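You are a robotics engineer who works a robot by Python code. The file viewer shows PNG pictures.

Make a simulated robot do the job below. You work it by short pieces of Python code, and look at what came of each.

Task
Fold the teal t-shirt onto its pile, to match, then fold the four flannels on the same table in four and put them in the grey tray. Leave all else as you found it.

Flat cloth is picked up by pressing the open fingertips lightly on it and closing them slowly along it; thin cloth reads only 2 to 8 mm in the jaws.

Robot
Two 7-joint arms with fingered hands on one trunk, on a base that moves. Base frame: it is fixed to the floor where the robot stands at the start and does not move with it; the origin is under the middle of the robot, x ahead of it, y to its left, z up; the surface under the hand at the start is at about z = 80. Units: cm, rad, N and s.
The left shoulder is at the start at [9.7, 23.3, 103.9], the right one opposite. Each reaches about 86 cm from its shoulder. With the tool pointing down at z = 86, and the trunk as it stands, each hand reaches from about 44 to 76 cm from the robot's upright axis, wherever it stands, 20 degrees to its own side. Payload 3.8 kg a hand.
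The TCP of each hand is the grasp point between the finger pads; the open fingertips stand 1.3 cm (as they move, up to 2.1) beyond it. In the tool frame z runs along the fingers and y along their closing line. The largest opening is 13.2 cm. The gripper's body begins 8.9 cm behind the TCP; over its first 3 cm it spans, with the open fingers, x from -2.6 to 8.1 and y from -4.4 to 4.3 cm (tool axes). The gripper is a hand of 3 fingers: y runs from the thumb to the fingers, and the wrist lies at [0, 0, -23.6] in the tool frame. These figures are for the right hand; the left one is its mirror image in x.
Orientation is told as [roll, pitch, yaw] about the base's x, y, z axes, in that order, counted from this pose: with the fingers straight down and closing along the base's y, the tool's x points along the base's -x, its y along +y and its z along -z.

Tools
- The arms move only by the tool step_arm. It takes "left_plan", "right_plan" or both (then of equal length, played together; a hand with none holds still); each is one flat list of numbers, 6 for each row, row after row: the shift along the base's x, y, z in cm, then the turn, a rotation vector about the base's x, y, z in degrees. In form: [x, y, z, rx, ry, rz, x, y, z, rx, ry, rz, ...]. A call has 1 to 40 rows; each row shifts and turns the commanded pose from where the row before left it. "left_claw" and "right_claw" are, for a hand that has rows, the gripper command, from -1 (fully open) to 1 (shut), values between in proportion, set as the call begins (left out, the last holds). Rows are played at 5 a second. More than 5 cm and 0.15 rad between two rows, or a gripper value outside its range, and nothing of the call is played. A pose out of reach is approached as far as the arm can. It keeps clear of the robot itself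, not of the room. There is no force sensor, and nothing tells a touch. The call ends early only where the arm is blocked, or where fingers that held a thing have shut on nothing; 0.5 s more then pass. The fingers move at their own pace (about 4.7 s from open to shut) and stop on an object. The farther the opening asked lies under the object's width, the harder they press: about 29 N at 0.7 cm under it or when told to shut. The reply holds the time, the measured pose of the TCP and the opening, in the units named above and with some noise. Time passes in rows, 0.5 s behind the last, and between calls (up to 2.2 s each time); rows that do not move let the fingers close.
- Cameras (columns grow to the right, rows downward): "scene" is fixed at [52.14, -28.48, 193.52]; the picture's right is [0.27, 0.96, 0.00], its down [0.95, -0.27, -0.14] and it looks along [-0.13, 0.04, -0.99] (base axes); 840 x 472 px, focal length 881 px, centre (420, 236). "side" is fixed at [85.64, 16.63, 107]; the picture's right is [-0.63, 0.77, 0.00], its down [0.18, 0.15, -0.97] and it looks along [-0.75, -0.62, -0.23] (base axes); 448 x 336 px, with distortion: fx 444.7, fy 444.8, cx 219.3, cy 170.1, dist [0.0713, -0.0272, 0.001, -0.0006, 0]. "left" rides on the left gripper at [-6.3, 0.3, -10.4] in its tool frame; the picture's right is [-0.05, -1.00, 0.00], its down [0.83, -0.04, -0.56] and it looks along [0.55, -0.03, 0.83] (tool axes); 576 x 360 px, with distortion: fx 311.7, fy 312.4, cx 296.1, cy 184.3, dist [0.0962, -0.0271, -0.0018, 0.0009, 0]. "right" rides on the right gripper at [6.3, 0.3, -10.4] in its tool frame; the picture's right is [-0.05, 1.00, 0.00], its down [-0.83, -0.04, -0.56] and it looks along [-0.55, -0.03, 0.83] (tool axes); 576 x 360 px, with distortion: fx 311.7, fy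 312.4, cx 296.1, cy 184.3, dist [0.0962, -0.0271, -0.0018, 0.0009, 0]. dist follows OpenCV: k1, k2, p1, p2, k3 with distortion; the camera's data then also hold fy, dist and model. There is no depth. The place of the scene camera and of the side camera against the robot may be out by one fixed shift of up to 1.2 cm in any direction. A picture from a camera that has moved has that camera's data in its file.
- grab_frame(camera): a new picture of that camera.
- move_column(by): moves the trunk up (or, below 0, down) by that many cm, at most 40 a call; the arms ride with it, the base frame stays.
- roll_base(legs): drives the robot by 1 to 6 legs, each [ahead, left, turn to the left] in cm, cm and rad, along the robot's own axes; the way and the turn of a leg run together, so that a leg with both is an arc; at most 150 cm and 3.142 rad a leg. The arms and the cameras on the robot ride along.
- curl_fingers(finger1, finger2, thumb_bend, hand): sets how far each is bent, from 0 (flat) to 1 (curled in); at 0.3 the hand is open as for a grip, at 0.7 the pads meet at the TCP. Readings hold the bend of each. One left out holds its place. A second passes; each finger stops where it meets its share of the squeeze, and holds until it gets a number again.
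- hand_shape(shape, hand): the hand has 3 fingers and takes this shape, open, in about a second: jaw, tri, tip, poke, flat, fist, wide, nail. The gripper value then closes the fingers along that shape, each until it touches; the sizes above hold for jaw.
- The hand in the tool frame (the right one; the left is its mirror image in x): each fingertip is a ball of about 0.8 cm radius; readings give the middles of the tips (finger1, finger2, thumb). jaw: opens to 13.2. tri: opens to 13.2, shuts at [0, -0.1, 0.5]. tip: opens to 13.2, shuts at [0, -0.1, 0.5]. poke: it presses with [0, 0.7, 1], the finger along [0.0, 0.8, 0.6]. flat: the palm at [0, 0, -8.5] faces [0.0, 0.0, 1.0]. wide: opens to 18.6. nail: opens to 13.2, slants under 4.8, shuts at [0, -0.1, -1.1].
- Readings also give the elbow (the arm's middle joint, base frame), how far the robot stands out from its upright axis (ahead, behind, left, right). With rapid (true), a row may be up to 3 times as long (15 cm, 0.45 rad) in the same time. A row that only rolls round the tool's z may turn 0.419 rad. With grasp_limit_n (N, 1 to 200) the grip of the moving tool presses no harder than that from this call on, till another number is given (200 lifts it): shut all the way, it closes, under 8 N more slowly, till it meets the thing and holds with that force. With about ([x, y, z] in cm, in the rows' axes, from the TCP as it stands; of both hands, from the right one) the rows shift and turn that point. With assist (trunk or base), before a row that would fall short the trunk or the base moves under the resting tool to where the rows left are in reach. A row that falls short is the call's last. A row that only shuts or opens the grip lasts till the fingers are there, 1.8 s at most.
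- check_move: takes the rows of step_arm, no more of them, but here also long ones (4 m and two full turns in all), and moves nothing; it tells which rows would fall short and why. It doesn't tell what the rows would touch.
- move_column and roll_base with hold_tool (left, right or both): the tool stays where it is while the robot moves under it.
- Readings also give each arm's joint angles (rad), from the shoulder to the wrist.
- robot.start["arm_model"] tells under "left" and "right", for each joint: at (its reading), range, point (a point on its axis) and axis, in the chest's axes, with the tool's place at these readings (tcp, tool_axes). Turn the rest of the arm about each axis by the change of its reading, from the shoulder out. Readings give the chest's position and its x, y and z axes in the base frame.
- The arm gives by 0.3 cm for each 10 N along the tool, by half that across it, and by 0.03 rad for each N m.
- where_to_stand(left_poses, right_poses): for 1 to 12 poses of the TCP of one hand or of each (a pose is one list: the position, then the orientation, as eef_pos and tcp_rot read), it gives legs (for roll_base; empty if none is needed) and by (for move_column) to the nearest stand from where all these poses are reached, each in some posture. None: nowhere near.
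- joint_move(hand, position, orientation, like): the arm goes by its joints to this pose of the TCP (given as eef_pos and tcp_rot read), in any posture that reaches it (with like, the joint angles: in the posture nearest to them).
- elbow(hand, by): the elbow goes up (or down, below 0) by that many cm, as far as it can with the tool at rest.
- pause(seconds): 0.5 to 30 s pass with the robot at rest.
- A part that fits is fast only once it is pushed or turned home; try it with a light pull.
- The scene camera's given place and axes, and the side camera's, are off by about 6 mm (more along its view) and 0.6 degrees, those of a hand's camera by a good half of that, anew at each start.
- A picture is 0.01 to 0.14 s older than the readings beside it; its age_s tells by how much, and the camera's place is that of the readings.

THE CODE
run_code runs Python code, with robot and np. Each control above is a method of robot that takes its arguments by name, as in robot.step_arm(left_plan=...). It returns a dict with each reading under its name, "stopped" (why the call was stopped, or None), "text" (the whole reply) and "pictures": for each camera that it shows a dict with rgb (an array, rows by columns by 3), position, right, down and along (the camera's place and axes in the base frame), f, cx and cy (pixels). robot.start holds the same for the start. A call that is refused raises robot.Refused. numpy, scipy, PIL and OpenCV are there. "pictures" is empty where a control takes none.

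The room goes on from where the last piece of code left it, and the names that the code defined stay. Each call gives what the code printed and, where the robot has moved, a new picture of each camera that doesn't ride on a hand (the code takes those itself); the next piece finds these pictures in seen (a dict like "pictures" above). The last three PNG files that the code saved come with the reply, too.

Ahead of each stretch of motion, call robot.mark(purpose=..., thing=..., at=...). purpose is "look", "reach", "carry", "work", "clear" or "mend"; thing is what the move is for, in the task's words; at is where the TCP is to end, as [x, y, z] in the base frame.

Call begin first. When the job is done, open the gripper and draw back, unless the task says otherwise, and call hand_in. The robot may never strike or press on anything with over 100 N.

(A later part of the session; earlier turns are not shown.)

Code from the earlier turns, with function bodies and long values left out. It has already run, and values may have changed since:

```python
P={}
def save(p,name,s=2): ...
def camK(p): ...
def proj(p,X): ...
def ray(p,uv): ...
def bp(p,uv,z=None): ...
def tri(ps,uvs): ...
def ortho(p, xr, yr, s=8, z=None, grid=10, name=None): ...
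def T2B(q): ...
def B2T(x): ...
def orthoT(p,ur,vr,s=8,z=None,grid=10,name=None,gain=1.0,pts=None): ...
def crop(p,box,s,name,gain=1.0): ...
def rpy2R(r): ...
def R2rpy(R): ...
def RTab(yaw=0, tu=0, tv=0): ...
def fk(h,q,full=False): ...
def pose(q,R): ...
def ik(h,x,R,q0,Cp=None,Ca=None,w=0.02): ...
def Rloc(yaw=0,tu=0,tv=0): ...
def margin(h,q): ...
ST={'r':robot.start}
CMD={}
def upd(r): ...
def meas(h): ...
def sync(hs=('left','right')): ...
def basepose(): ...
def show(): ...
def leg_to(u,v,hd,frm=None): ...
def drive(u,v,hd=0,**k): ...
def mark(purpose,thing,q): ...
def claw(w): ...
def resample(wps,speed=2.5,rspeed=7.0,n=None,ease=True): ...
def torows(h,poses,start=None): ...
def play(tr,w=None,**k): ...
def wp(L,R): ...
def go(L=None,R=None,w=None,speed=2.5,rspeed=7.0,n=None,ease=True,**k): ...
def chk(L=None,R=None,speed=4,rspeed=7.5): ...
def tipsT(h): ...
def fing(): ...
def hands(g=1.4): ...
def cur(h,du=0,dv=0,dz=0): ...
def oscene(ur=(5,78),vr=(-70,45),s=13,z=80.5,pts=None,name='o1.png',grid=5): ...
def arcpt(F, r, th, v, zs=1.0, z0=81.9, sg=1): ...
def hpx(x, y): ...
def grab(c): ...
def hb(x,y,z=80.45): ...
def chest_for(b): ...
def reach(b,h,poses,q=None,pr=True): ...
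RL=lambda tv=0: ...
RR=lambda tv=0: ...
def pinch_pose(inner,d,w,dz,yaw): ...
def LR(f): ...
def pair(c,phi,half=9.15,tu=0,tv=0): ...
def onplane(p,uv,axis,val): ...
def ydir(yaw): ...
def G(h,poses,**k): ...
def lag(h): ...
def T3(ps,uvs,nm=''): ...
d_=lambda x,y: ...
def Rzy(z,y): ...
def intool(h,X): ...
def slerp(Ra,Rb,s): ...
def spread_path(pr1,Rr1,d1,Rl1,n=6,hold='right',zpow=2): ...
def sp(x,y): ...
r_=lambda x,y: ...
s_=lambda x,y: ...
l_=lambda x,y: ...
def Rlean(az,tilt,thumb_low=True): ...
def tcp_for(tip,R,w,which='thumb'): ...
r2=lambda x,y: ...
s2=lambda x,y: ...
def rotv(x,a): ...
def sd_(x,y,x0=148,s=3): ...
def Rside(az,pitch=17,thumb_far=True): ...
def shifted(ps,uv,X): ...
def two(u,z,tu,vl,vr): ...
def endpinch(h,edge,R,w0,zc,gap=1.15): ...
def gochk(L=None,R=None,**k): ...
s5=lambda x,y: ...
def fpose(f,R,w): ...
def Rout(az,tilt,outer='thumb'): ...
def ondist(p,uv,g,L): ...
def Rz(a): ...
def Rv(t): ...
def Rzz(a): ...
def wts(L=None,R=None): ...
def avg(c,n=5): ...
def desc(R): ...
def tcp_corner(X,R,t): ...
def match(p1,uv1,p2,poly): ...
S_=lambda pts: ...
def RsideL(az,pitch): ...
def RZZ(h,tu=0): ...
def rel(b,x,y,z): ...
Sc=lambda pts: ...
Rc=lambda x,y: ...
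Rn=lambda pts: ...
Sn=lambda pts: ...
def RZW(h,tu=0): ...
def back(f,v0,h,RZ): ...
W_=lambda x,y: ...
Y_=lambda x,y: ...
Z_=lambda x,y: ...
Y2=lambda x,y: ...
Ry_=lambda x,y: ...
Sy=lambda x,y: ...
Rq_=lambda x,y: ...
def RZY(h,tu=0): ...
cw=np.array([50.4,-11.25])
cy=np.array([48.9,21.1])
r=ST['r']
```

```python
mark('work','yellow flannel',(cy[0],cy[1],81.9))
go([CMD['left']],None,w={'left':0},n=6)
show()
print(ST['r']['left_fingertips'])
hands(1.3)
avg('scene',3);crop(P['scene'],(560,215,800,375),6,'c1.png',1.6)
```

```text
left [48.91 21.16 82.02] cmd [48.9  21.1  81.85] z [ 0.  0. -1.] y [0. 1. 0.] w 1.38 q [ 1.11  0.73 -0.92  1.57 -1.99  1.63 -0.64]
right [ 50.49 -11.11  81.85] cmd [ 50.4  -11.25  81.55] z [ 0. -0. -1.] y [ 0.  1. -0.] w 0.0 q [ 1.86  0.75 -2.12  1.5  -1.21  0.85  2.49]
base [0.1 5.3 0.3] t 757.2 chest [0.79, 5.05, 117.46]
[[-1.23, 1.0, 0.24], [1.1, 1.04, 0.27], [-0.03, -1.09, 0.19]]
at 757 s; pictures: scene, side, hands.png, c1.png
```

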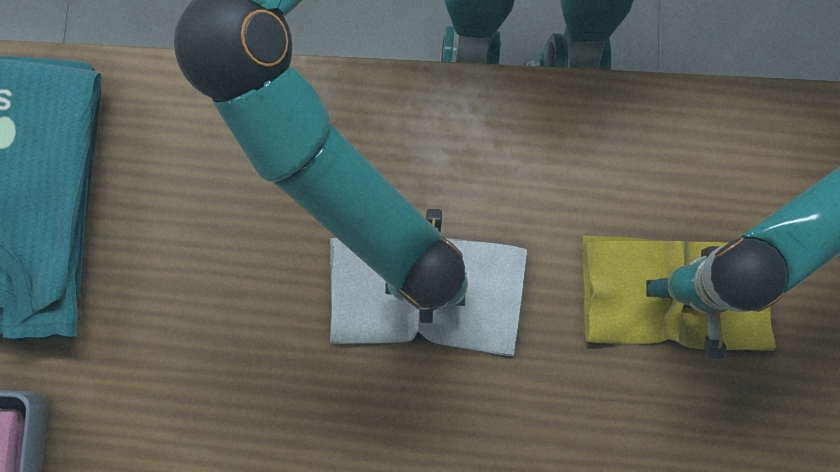

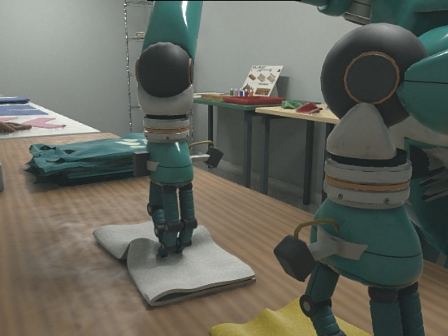

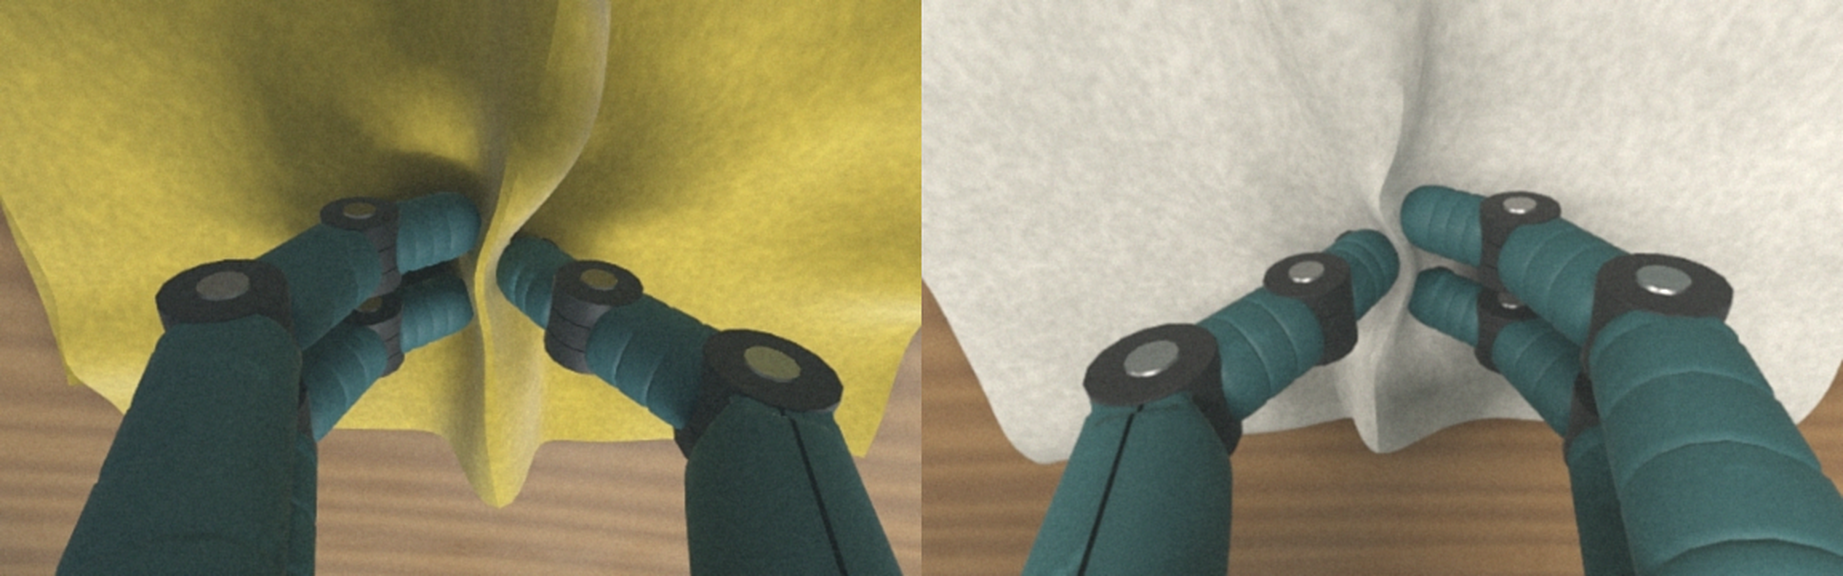

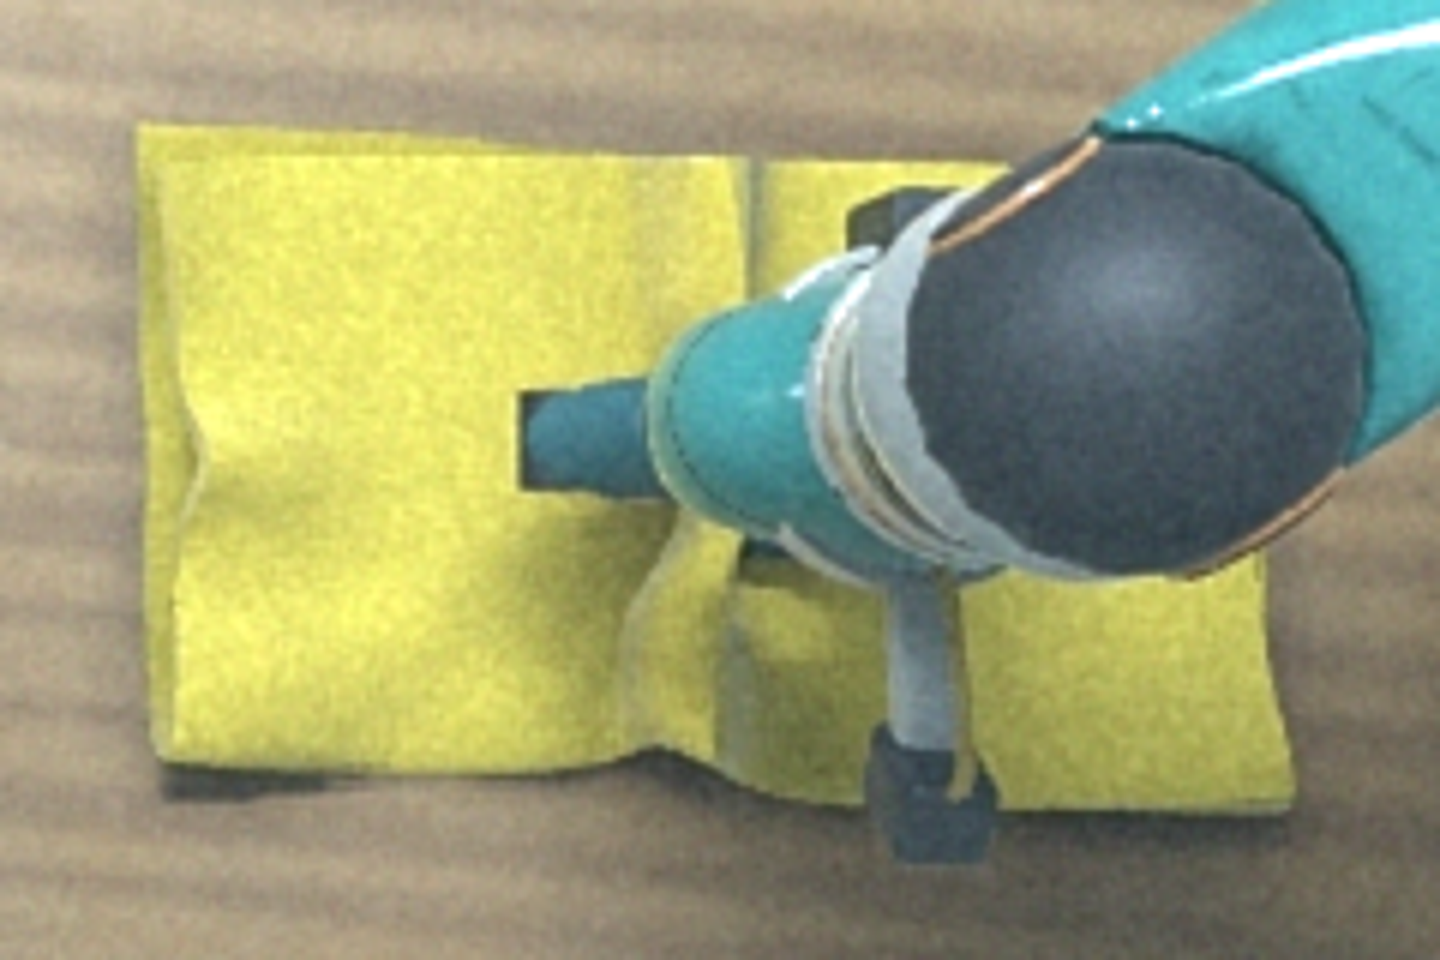

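```python
mark('carry','white and yellow flannels',(cw[0],cw[1],107.5))
go([((cy[0],cy[1],87.5),RTab(0))],[((cw[0],cw[1],87.3),RTab(0))],speed=1.0)
show()
print(ST['r']['left_fingertips'],ST['r']['right_fingertips'])
hands(1.3)
avg('scene',3);crop(P['scene'],(300,200,800,385),3.5,'c1.png',1.5)
avg('side',3);crop(P['side'],(80,160,448,336),4,'c3.png',1.5)
```

```text
left [48.97 21.13 87.51] cmd [48.9 21.1 87.5] z [ 0.  0. -1.] y [0. 1. 0.] w 1.35 q [ 1.18  0.77 -0.88  1.62 -1.91  1.73 -0.6 ]
right [ 50.44 -11.14  87.29] cmd [ 50.4  -11.25  87.3 ] z [-0. -0. -1.] y [ 0.  1. -0.] w 0.0 q [ 1.97  0.82 -2.11  1.56 -1.15  0.92  2.47]
base [0.1 5.3 0.3] t 759.7 chest [0.84, 5.03, 117.47]
[[-1.23, 0.96, 0.28], [1.25, 0.94, 0.28], [-0.03, -1.09, 0.19]] [[1.25, 0.81, 0.48], [-1.19, 0.84, 0.59], [-0.02, -0.88, 0.38]]
at 760 s; pictures: scene, side, hands.png, c1.png, c3.png
```

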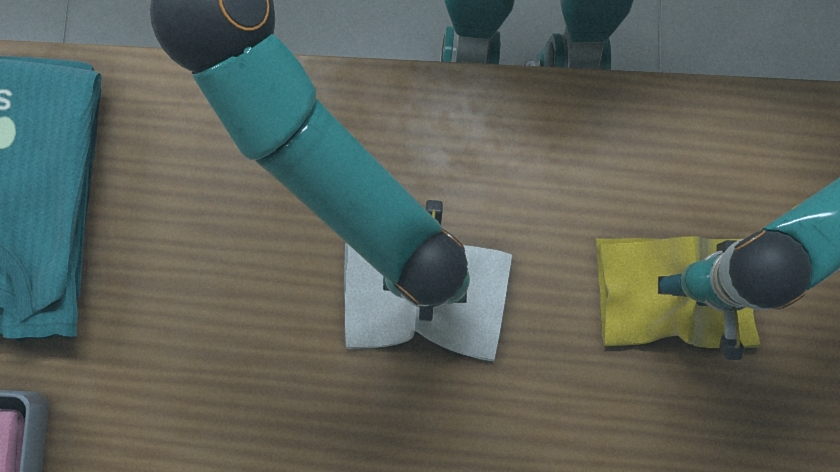

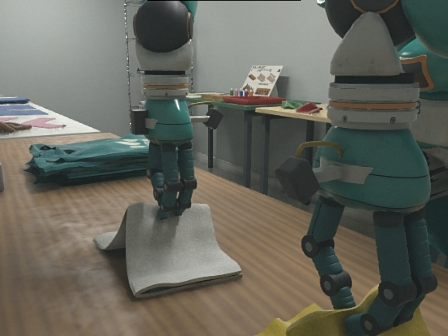

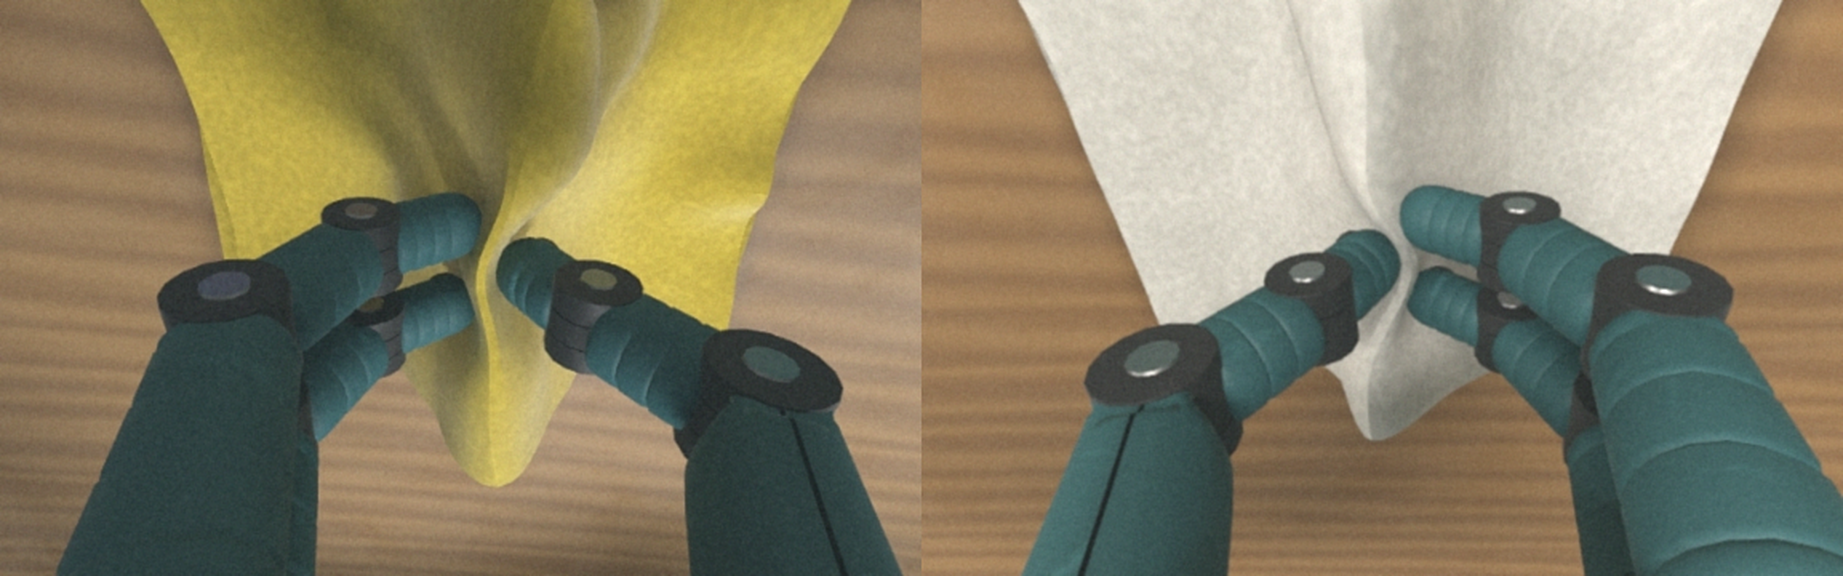

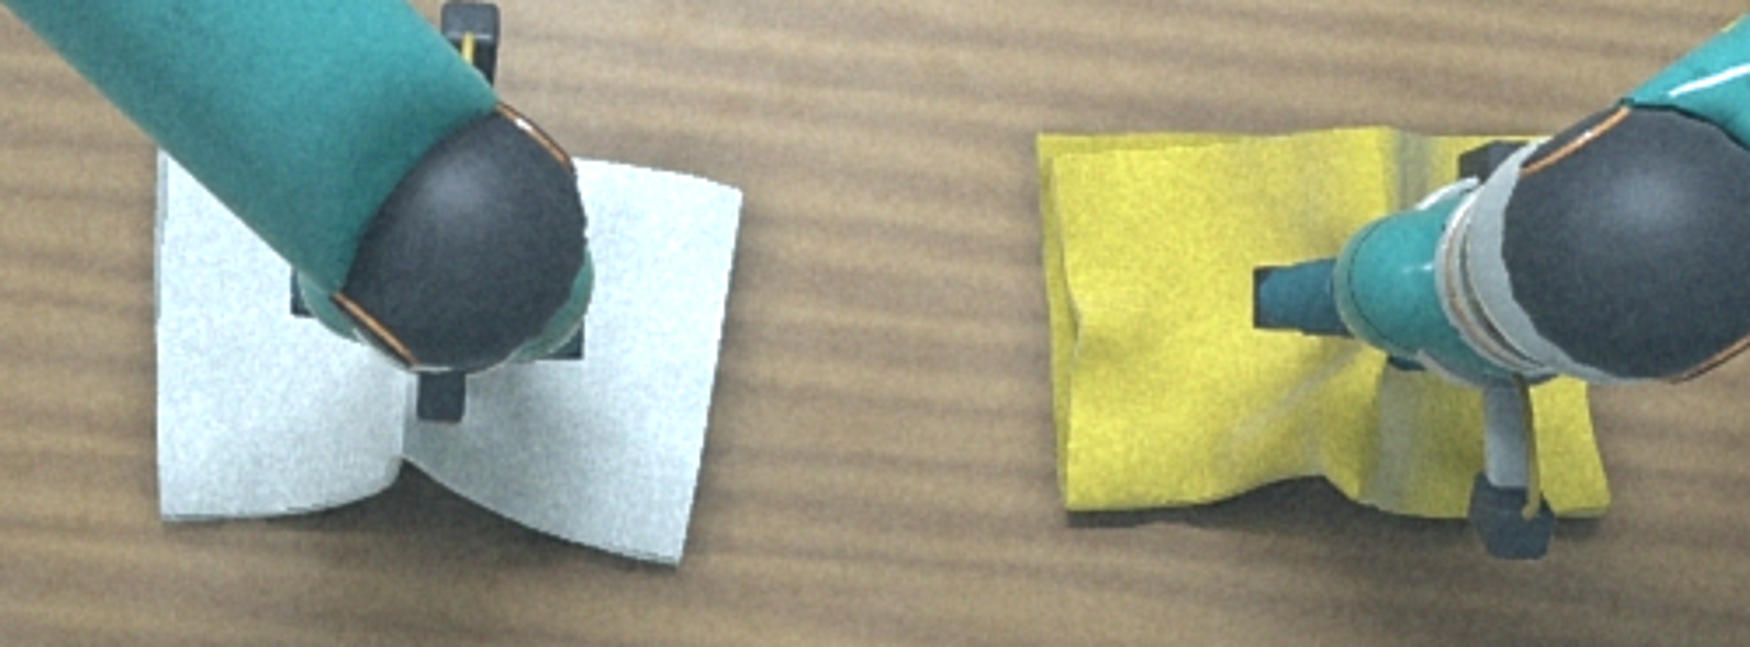

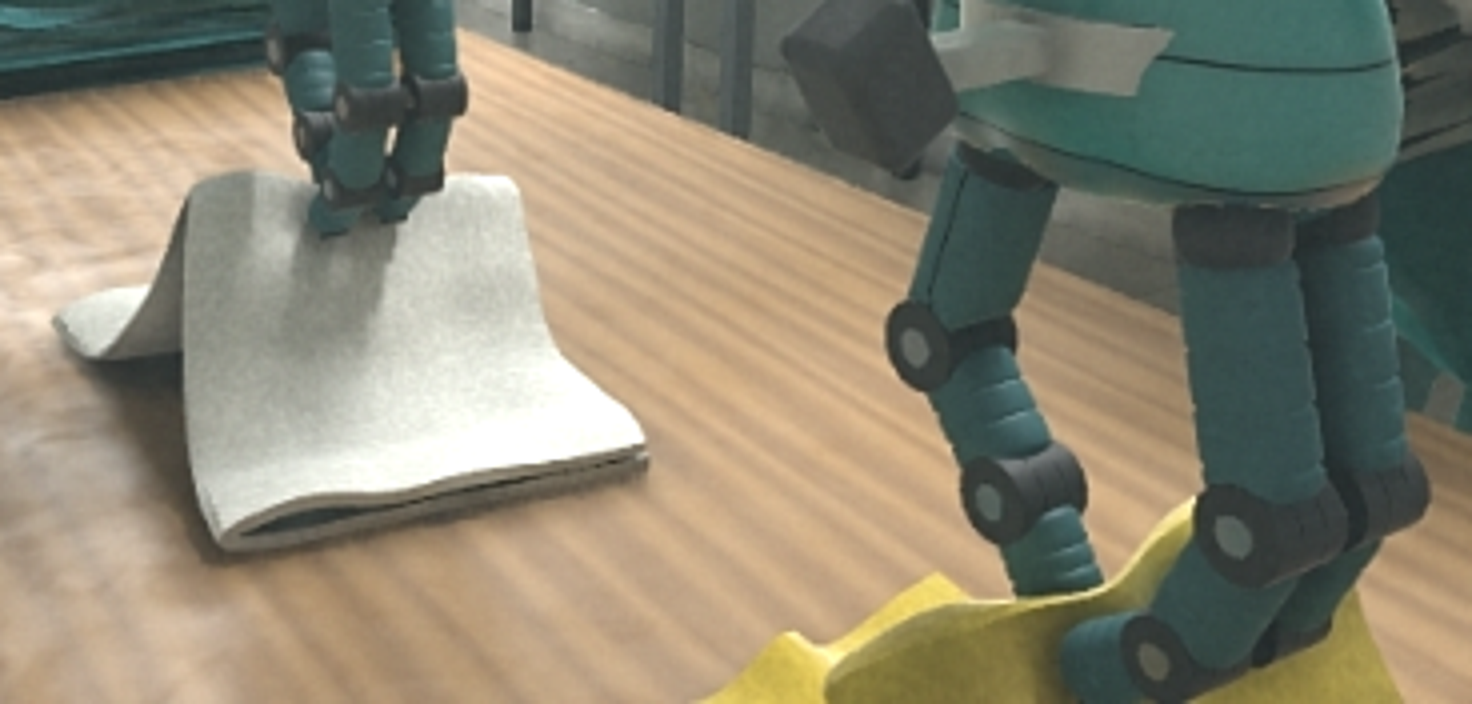

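```python
print([ (k,v) for k,v in ST['r'].items() if 'stand' in k or 'reach' in k or 'out' in k])
def laypath(v,dz=2.0,yaw=90):
    Q=[(75.5,98.5,32),(77.5,95.6,35),(82.5,94.9,38),(83.6,94.4,38),(82.3,92.6,39),(77.7,89.9,39),(73.5,87.7,37),(71.1,87.5,36)]
    return [((u,v,z+dz),RTab(yaw,t)) for u,z,t in Q]
for b in [(2,-66.5,-12),(2,-74,-10),(2,-80,-10),(2,-86,-10)]:
    print(b)
    reach(b,'left',[(rel(b,50,16,107.5),RTab(45,15)),(rel(b,55,16,107.5),RTab(90,20))]+laypath(-68)[::3]+laypath(-68)[-1:])
b=(2,-66.5,10)
reach(b,'right',[(rel(b,50,-16,107.5),RTab(45,15)),(rel(b,55,-20,107.5),RTab(90,20))]+laypath(-86)[::3]+laypath(-86)[-1:]);
```

```text
[("left joints allow a turn about the tool's z of", [2.443, -3.665]), ("right joints allow a turn about the tool's z of", [0.873, -5.411]), ('stands out', [58.0, 28.0, 46.0, 41.0])]
(2, -66.5, -12)
l [ 54. -61. 108.] err 0.00 marg 0.03 [ 1.45  0.86 -0.71  1.8  -1.83  1.98  0.52] elbow [ 41. -35. 117.]
l [ 59. -62. 108.] err 0.00 marg 0.05 [ 1.44  0.78 -0.67  1.67 -2.03  1.96  1.16] elbow [ 42. -38. 116.]
l [ 76. -68. 100.] err 0.00 marg 0.71 [ 1.66  0.58 -1.18  0.95 -2.08  1.3   0.97] elbow [ 43. -46. 119.]
l [ 84. -68.  96.] err 0.88 marg 0.16 [ 1.71  0.26 -1.48  0.19 -1.76  0.88  0.62] elbow [ 40. -56. 117.]
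l [ 74. -68.  90.] err 0.00 marg 0.75 [ 1.63  0.62 -1.57  1.14 -2.11  1.02  1.33] elbow [ 43. -45. 117.]
l [ 71. -68.  90.] err 0.00 marg 0.73 [ 1.63  0.66 -1.58  1.26 -2.13  1.06  1.41] elbow [ 43. -43. 118.]
(2, -74, -10)
l [ 54. -67. 108.] err 0.00 marg 0.03 [ 1.45  0.86 -0.69  1.8  -1.84  1.98  0.48] elbow [ 40. -41. 117.]
l [ 59. -68. 108.] err 0.00 marg 0.05 [ 1.43  0.78 -0.65  1.67 -2.04  1.96  1.13] elbow [ 41. -44. 115.]
l [ 76. -68. 100.] err 0.00 marg 0.67 [ 1.55  0.71 -1.05  1.1  -2.13  1.33  0.89] elbow [ 42. -47. 117.]
l [ 84. -68.  96.] err 0.00 marg 0.37 [ 1.62  0.42 -1.1   0.41 -2.1   0.97  0.59] elbow [ 41. -57. 116.]
l [ 74. -68.  90.] err 0.00 marg 0.51 [ 1.36  0.72 -1.14  1.27 -2.35  1.17  1.12] elbow [ 40. -45. 111.]
l [ 71. -68.  90.] err 0.00 marg 0.51 [ 1.34  0.76 -1.14  1.38 -2.35  1.22  1.18] elbow [ 40. -44. 111.]
(2, -80, -10)
l [ 54. -73. 108.] err 0.00 marg 0.03 [ 1.45  0.86 -0.69  1.8  -1.84  1.98  0.48] elbow [ 40. -47. 117.]
l [ 59. -74. 108.] err 0.00 marg 0.05 [ 1.43  0.78 -0.65  1.67 -2.04  1.96  1.13] elbow [ 41. -50. 115.]
l [ 76. -68. 100.] err 0.00 marg 0.64 [ 1.44  0.82 -0.9   1.19 -2.17  1.37  0.81] elbow [ 41. -49. 115.]
l [ 84. -68.  96.] err 0.00 marg 0.62 [ 1.53  0.61 -1.06  0.65 -2.12  1.01  0.61] elbow [ 42. -56. 115.]
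l [ 74. -68.  90.] err 0.00 marg 0.55 [ 1.31  0.87 -1.14  1.36 -2.31  1.12  1.08] elbow [ 39. -46. 112.]
l [ 71. -68.  90.] err 0.00 marg 0.55 [ 1.29  0.91 -1.14  1.47 -2.31  1.16  1.14] elbow [ 39. -45. 112.]
(2, -86, -10)
l [ 54. -79. 108.] err 0.00 marg 0.03 [ 1.45  0.86 -0.69  1.8  -1.84  1.98  0.48] elbow [ 40. -53. 117.]
l [ 59. -80. 108.] err 0.00 marg 0.05 [ 1.43  0.78 -0.65  1.67 -2.04  1.96  1.13] elbow [ 41. -56. 115.]
l [ 76. -68. 100.] err 0.00 marg 0.58 [ 1.3   0.87 -0.67  1.24 -2.25  1.43  0.67] elbow [ 39. -52. 113.]
l [ 84. -68.  96.] err 0.00 marg 0.61 [ 1.41  0.7  -0.81  0.74 -2.26  1.07  0.5 ] elbow [ 41. -58. 113.]
l [ 74. -68.  90.] err 0.00 marg 0.49 [ 1.12  0.92 -0.85  1.4  -2.37  1.16  0.9 ] elbow [ 37. -49. 109.]
l [ 71. -68.  90.] err 0.00 marg 0.49 [ 1.08  0.96 -0.85  1.51 -2.37  1.21  0.95] elbow [ 36. -47. 109.]
r [ 54. -74. 108.] err 0.00 marg 0.60 [ 2.32  1.04 -1.96  1.81 -1.26  1.16  2.04] elbow [ 34. -99. 138.]
r [ 60. -77. 108.] err 0.00 marg 0.62 [ 2.25  1.08 -1.94  1.71 -1.36  1.14  1.16] elbow [  35. -100.  136.]
r [ 76. -86. 100.] err 0.00 marg 0.58 [ 1.96  1.03 -1.98  1.25 -1.49  0.81  0.85] elbow [  38. -100.  129.]
r [ 84. -86.  96.] err 0.00 marg 0.68 [ 1.75  0.79 -1.89  0.75 -1.41  0.7   0.6 ] elbow [ 41. -95. 122.]
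r [ 74. -86.  90.] err 0.00 marg 0.67 [ 1.71  1.04 -1.89  1.41 -2.01  0.7   1.27] elbow [  39. -103.  123.]
r [ 71. -86.  90.] err 0.00 marg 0.67 [ 1.72  1.08 -1.9   1.52 -2.06  0.73  1.34] elbow [  38. -104.  123.]
at 760 s; pictures: none, as the robot has not moved
```

```python
r=gochk([((cy[0],cy[1],95),RTab(0)),((cy[0]+0.5,cy[1],100),RTab(0,3))],[((cw[0],cw[1],95),RTab(0)),((cw[0]+0.5,cw[1],100),RTab(0,3))],speed=1.6)
show()
print(ST['r']['left_fingertips'],ST['r']['right_fingertips'])
hands(1.3)
avg('side',3);crop(P['side'],(80,80,448,336),4,'c3.png',1.5)
```

```text
every row is in reach
left fingertips at the last pose, as now bent (base frame): [[55.1, 4.7, 99.7], [52.8, 5.4, 99.6], [53.3, 3.2, 99.8]]
right fingertips at the last pose, as now bent (base frame): [[43.8, -25.8, 99.4], [46.0, -26.6, 99.4], [44.3, -27.8, 99.6]]
left [ 49.44  21.16 100.  ] cmd [ 49.4  21.1 100. ] z [ 0.05  0.01 -1.  ] y [-0.    1.    0.01] w 1.32 q [ 1.49  0.92 -0.98  1.68 -1.64  1.76 -0.52]
right [ 50.94 -11.14  99.96] cmd [ 50.9  -11.25 100.  ] z [ 0.05 -0.   -1.  ] y [-0.  1. -0.] w 0.0 q [ 2.19  0.94 -2.04  1.62 -1.07  1.12  2.44]
base [0.1 5.3 0.3] t 762.4 chest [0.88, 4.99, 117.43]
[[-1.23, 0.96, 0.28], [1.25, 0.94, 0.28], [-0.03, -1.09, 0.19]] [[1.25, 0.81, 0.48], [-1.19, 0.84, 0.59], [-0.02, -0.88, 0.38]]
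at 764 s; pictures: scene, side, hands.png, c3.png
```

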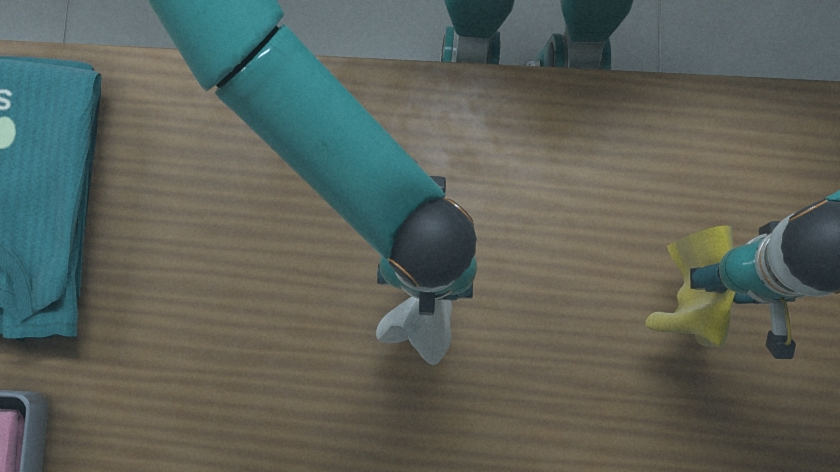

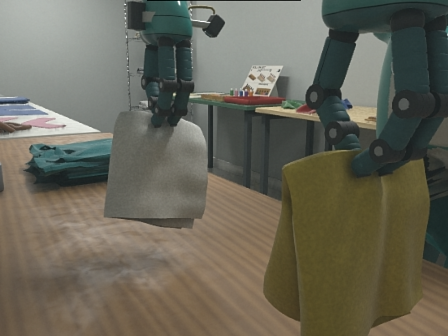

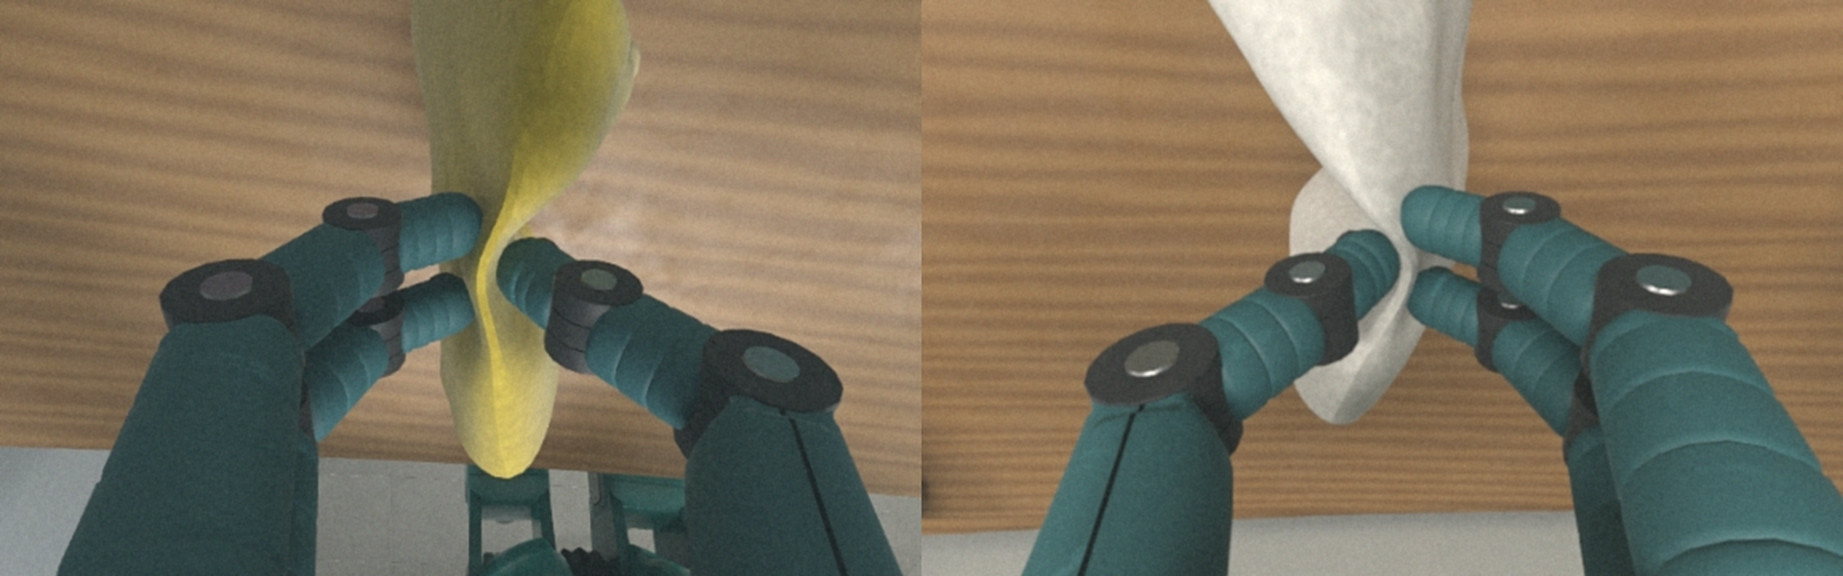

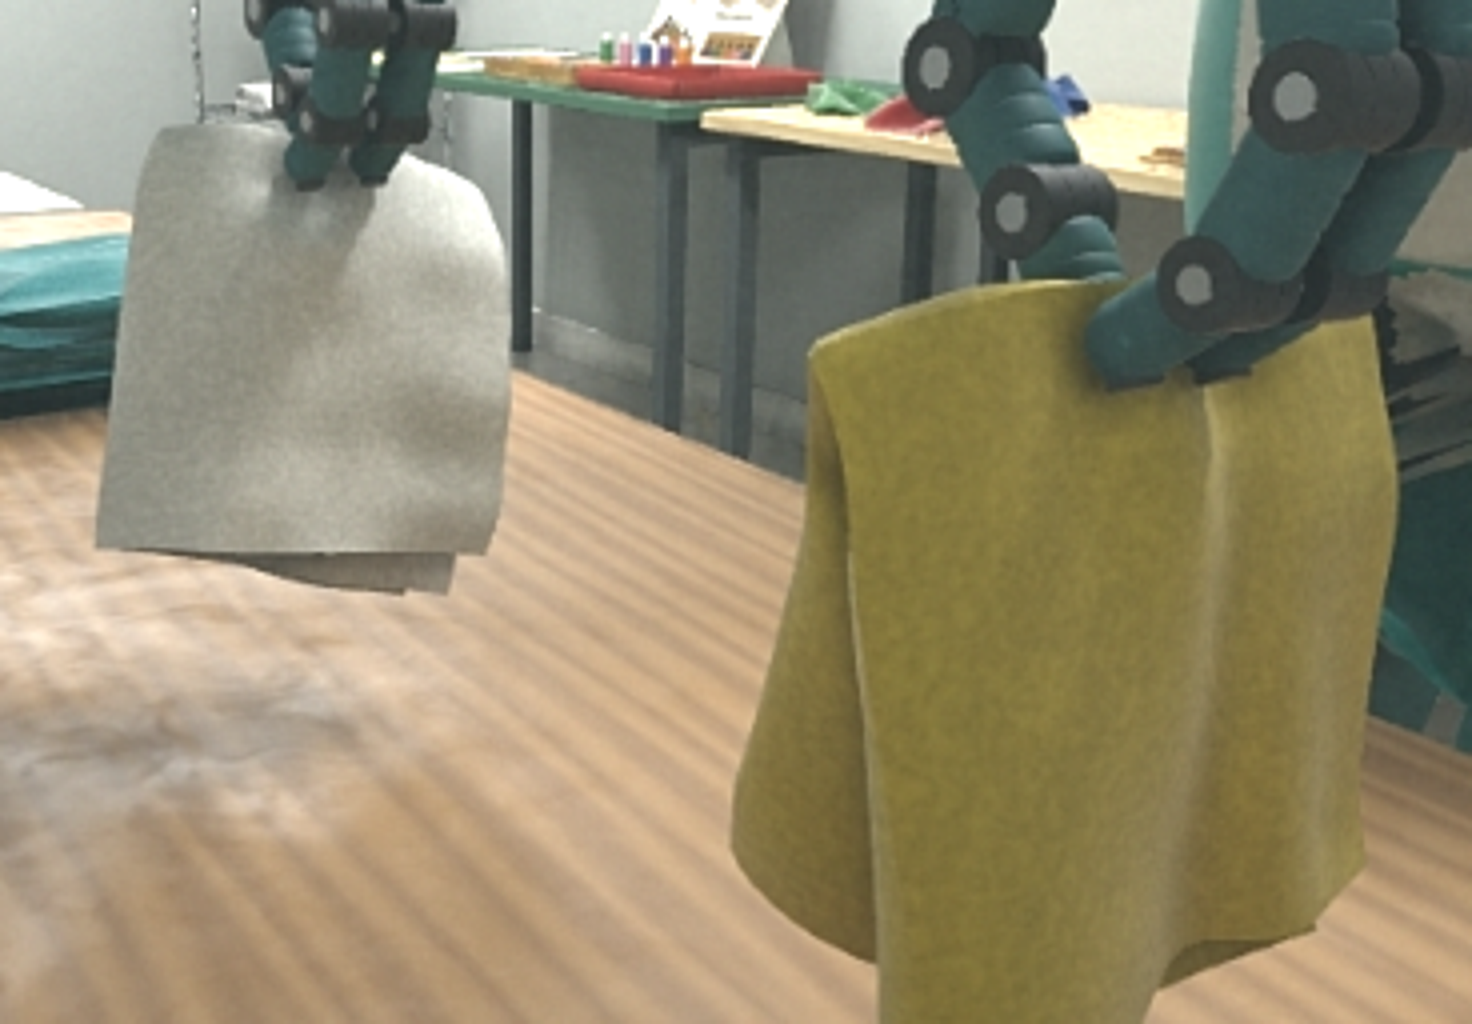

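```python
b=basepose()
Lp=[(rel(b,52,16,105),RTab(40,10)),(rel(b,55.5,16,107.5),RTab(90,22))]
Rp=[(rel(b,53,-17,105),RTab(40,10)),(rel(b,56,-18,107.5),RTab(85,20))]
mark('carry','white and yellow flannels',rel((2,-66.5,10),56,-18,107.5))
r=gochk(Lp,Rp,speed=2.0,rspeed=6.5)
show()
print(ST['r']['left_fingertips'],ST['r']['right_fingertips'])
avg('side',3);crop(P['side'],(60,0,448,336),3,'c3.png',1.5)
print(leg_to(2,-66.5,10),leg_to(1.0,-46,0.3))
```

```text
every row is in reach
left fingertips at the last pose, as now bent (base frame): [[59.3, 4.0, 106.9], [58.5, 1.8, 106.9], [60.6, 2.3, 107.7]]
right fingertips at the last pose, as now bent (base frame): [[48.3, -30.6, 106.7], [49.3, -28.4, 106.7], [50.2, -30.1, 107.4]]
left [ 55.63  21.62 107.47] cmd [ 55.53  21.58 107.5 ] z [ 0.37 -0.   -0.93] y [-0.93 -0.   -0.37] w 1.14 q [ 1.54  0.94 -0.88  1.7  -1.86  1.7   1.02]
right [ 56.27 -12.36 107.48] cmd [ 56.21 -12.42 107.5 ] z [ 0.35 -0.   -0.94] y [-0.93  0.09 -0.35] w 0.0 q [ 2.2   1.06 -1.87  1.67 -1.36  1.12  1.08]
base [0.1 5.3 0.3] t 768.2 chest [0.87, 5.01, 117.44]
[[-1.18, 0.83, 0.36], [1.21, 0.76, 0.31], [0.0, -1.06, 0.29]] [[1.2, 0.74, 0.36], [-1.23, 0.56, 0.47], [-0.02, -0.81, 0.37]]
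[-4.57747305509999, -71.73976213550787, 0.16909622775156666] [0.6119453867261416, -51.279268997498534, -0.0002007096918833019]
at 769 s; pictures: scene, side, c3.png
```

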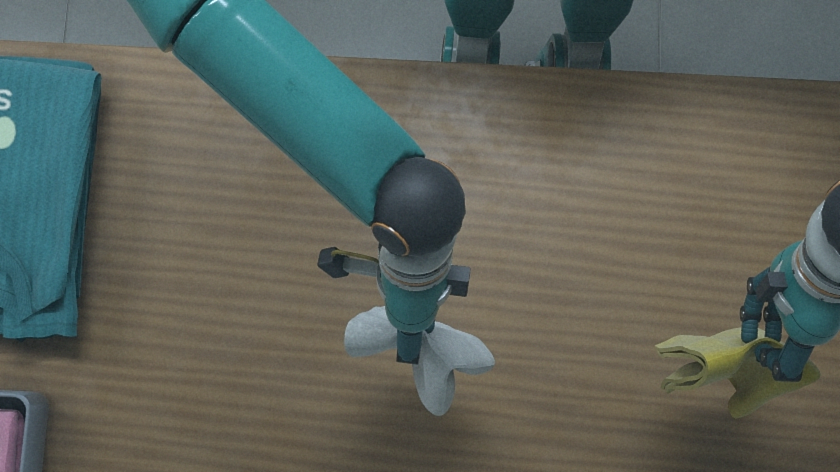

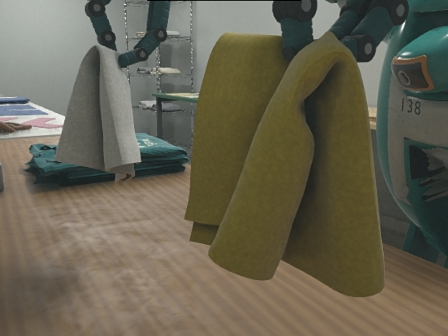

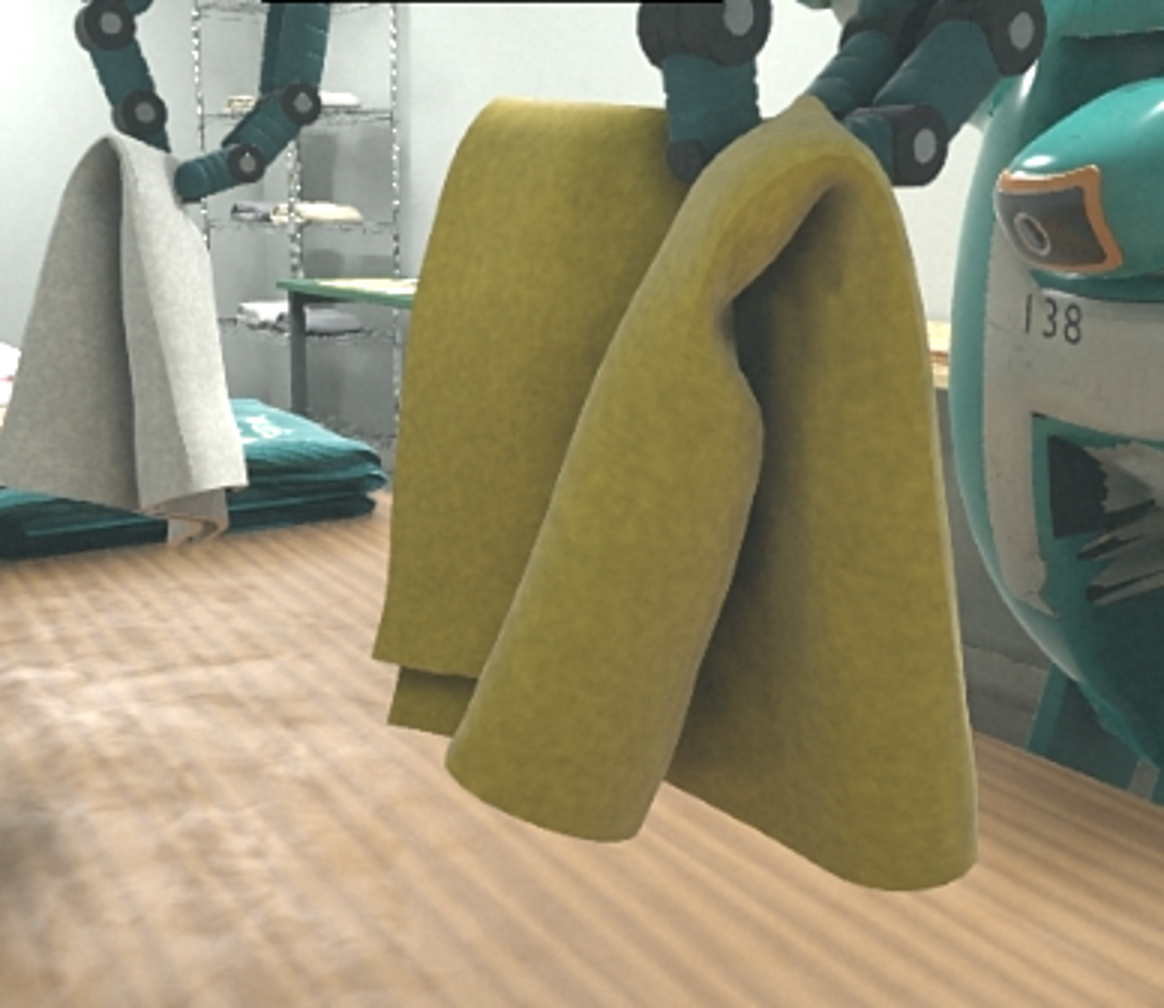

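```python
hands(1.4)
avg('scene',3);crop(P['scene'],(300,230,840,440),3.3,'c1.png',1.5)
```

```text
at 770 s; pictures: hands.png, c1.png
```

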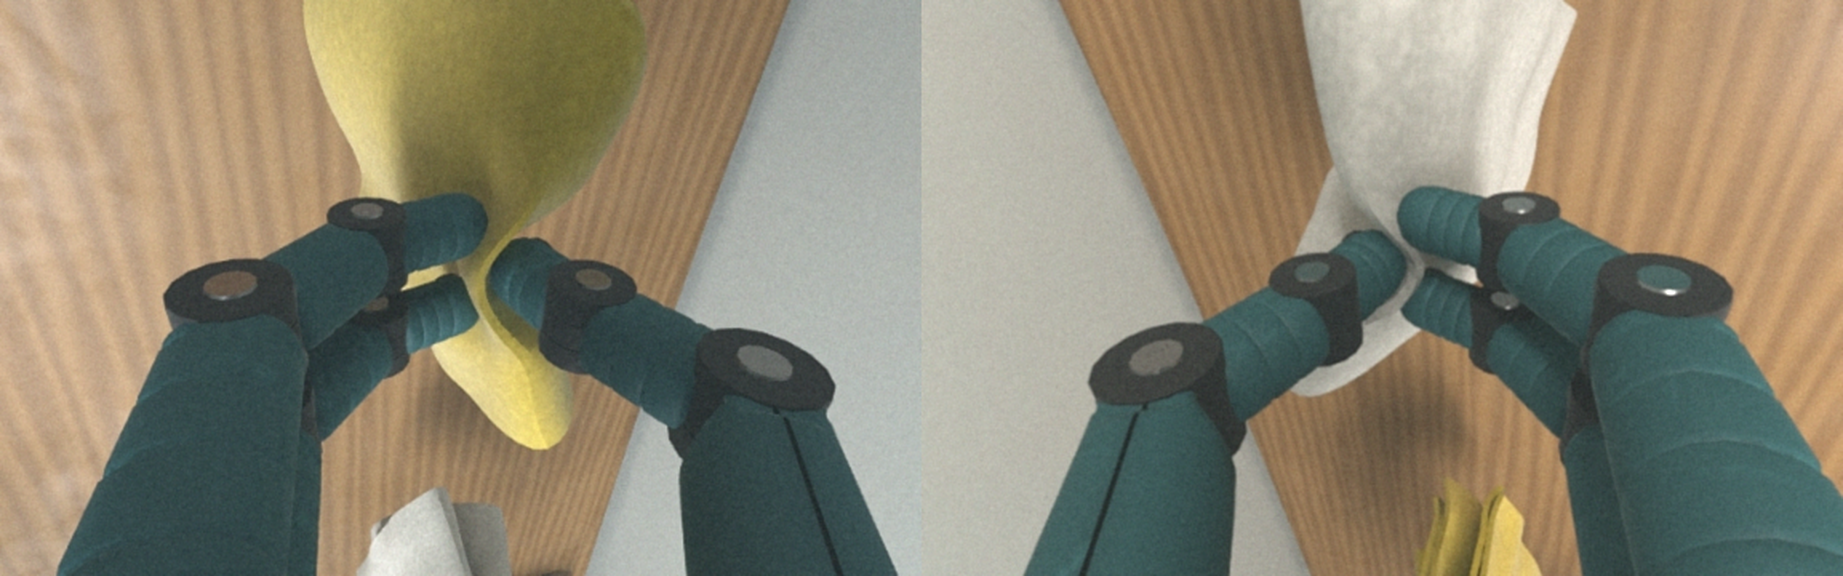

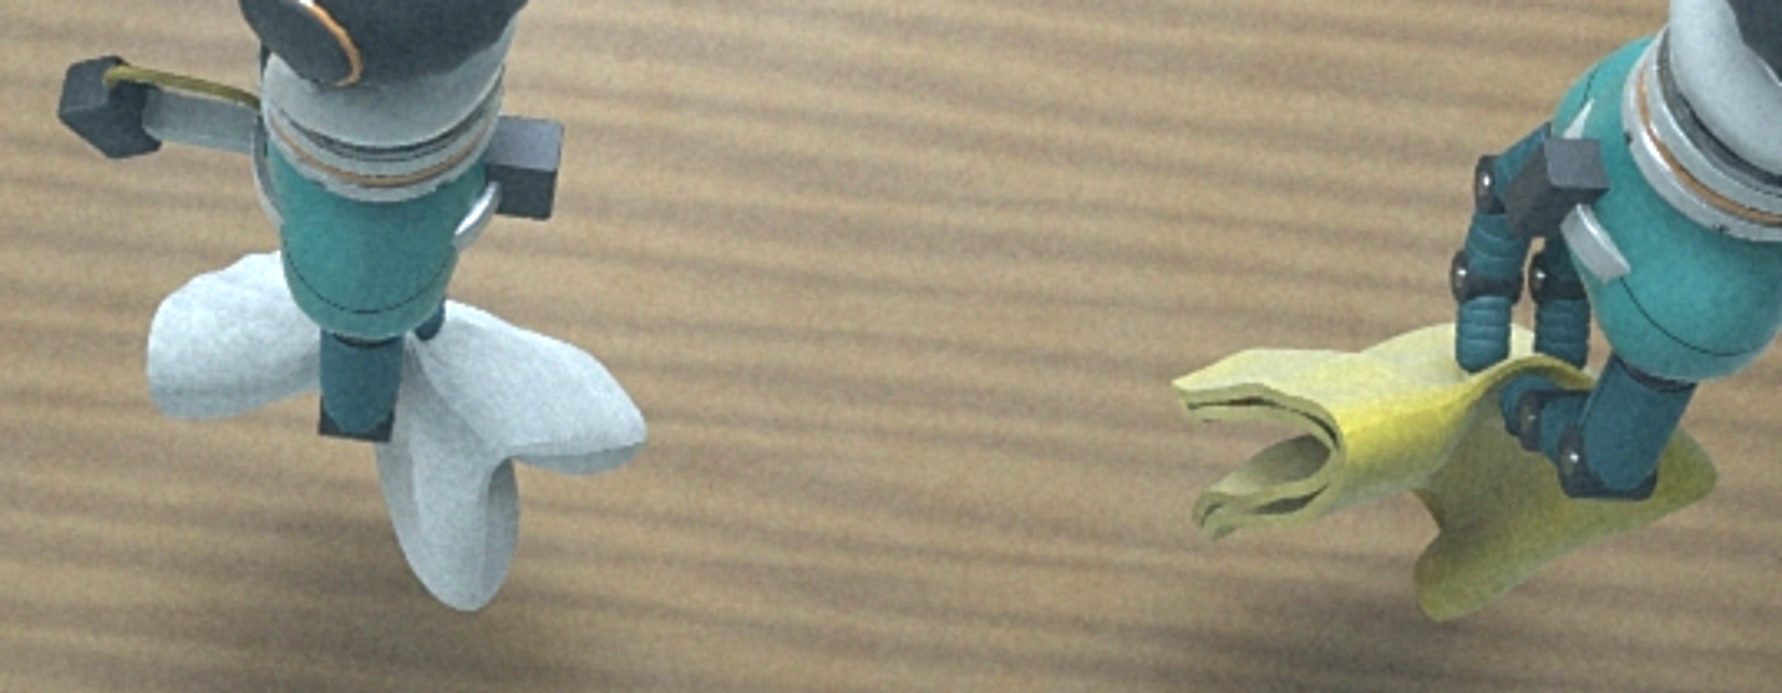

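```python
drive(2,-66.5,10)
show()
print(ST['r']['left_fingertips'],ST['r']['right_fingertips'])
hands(1.4)
```

```text
left [ 53.86 -41.15 107.48] cmd [ 53.86 -41.15 107.48] z [ 0.36  0.06 -0.93] y [-0.92 -0.16 -0.37] w 1.11 q [ 1.54  0.94 -0.88  1.7  -1.86  1.7   1.02]
right [ 60.26 -74.49 107.47] cmd [ 60.26 -74.49 107.47] z [ 0.34  0.06 -0.94] y [-0.94 -0.07 -0.35] w 0.0 q [ 2.2   1.06 -1.87  1.67 -1.36  1.12  1.08]
base [  1.9 -66.9   9.9] t 776.6 chest [-20.47, -63.91, 117.43]
[[-1.18, 0.83, 0.36], [1.21, 0.76, 0.31], [0.0, -1.06, 0.29]] [[1.2, 0.74, 0.36], [-1.23, 0.56, 0.47], [0.07, -0.73, 0.44]]
at 777 s; pictures: scene, side, hands.png
```

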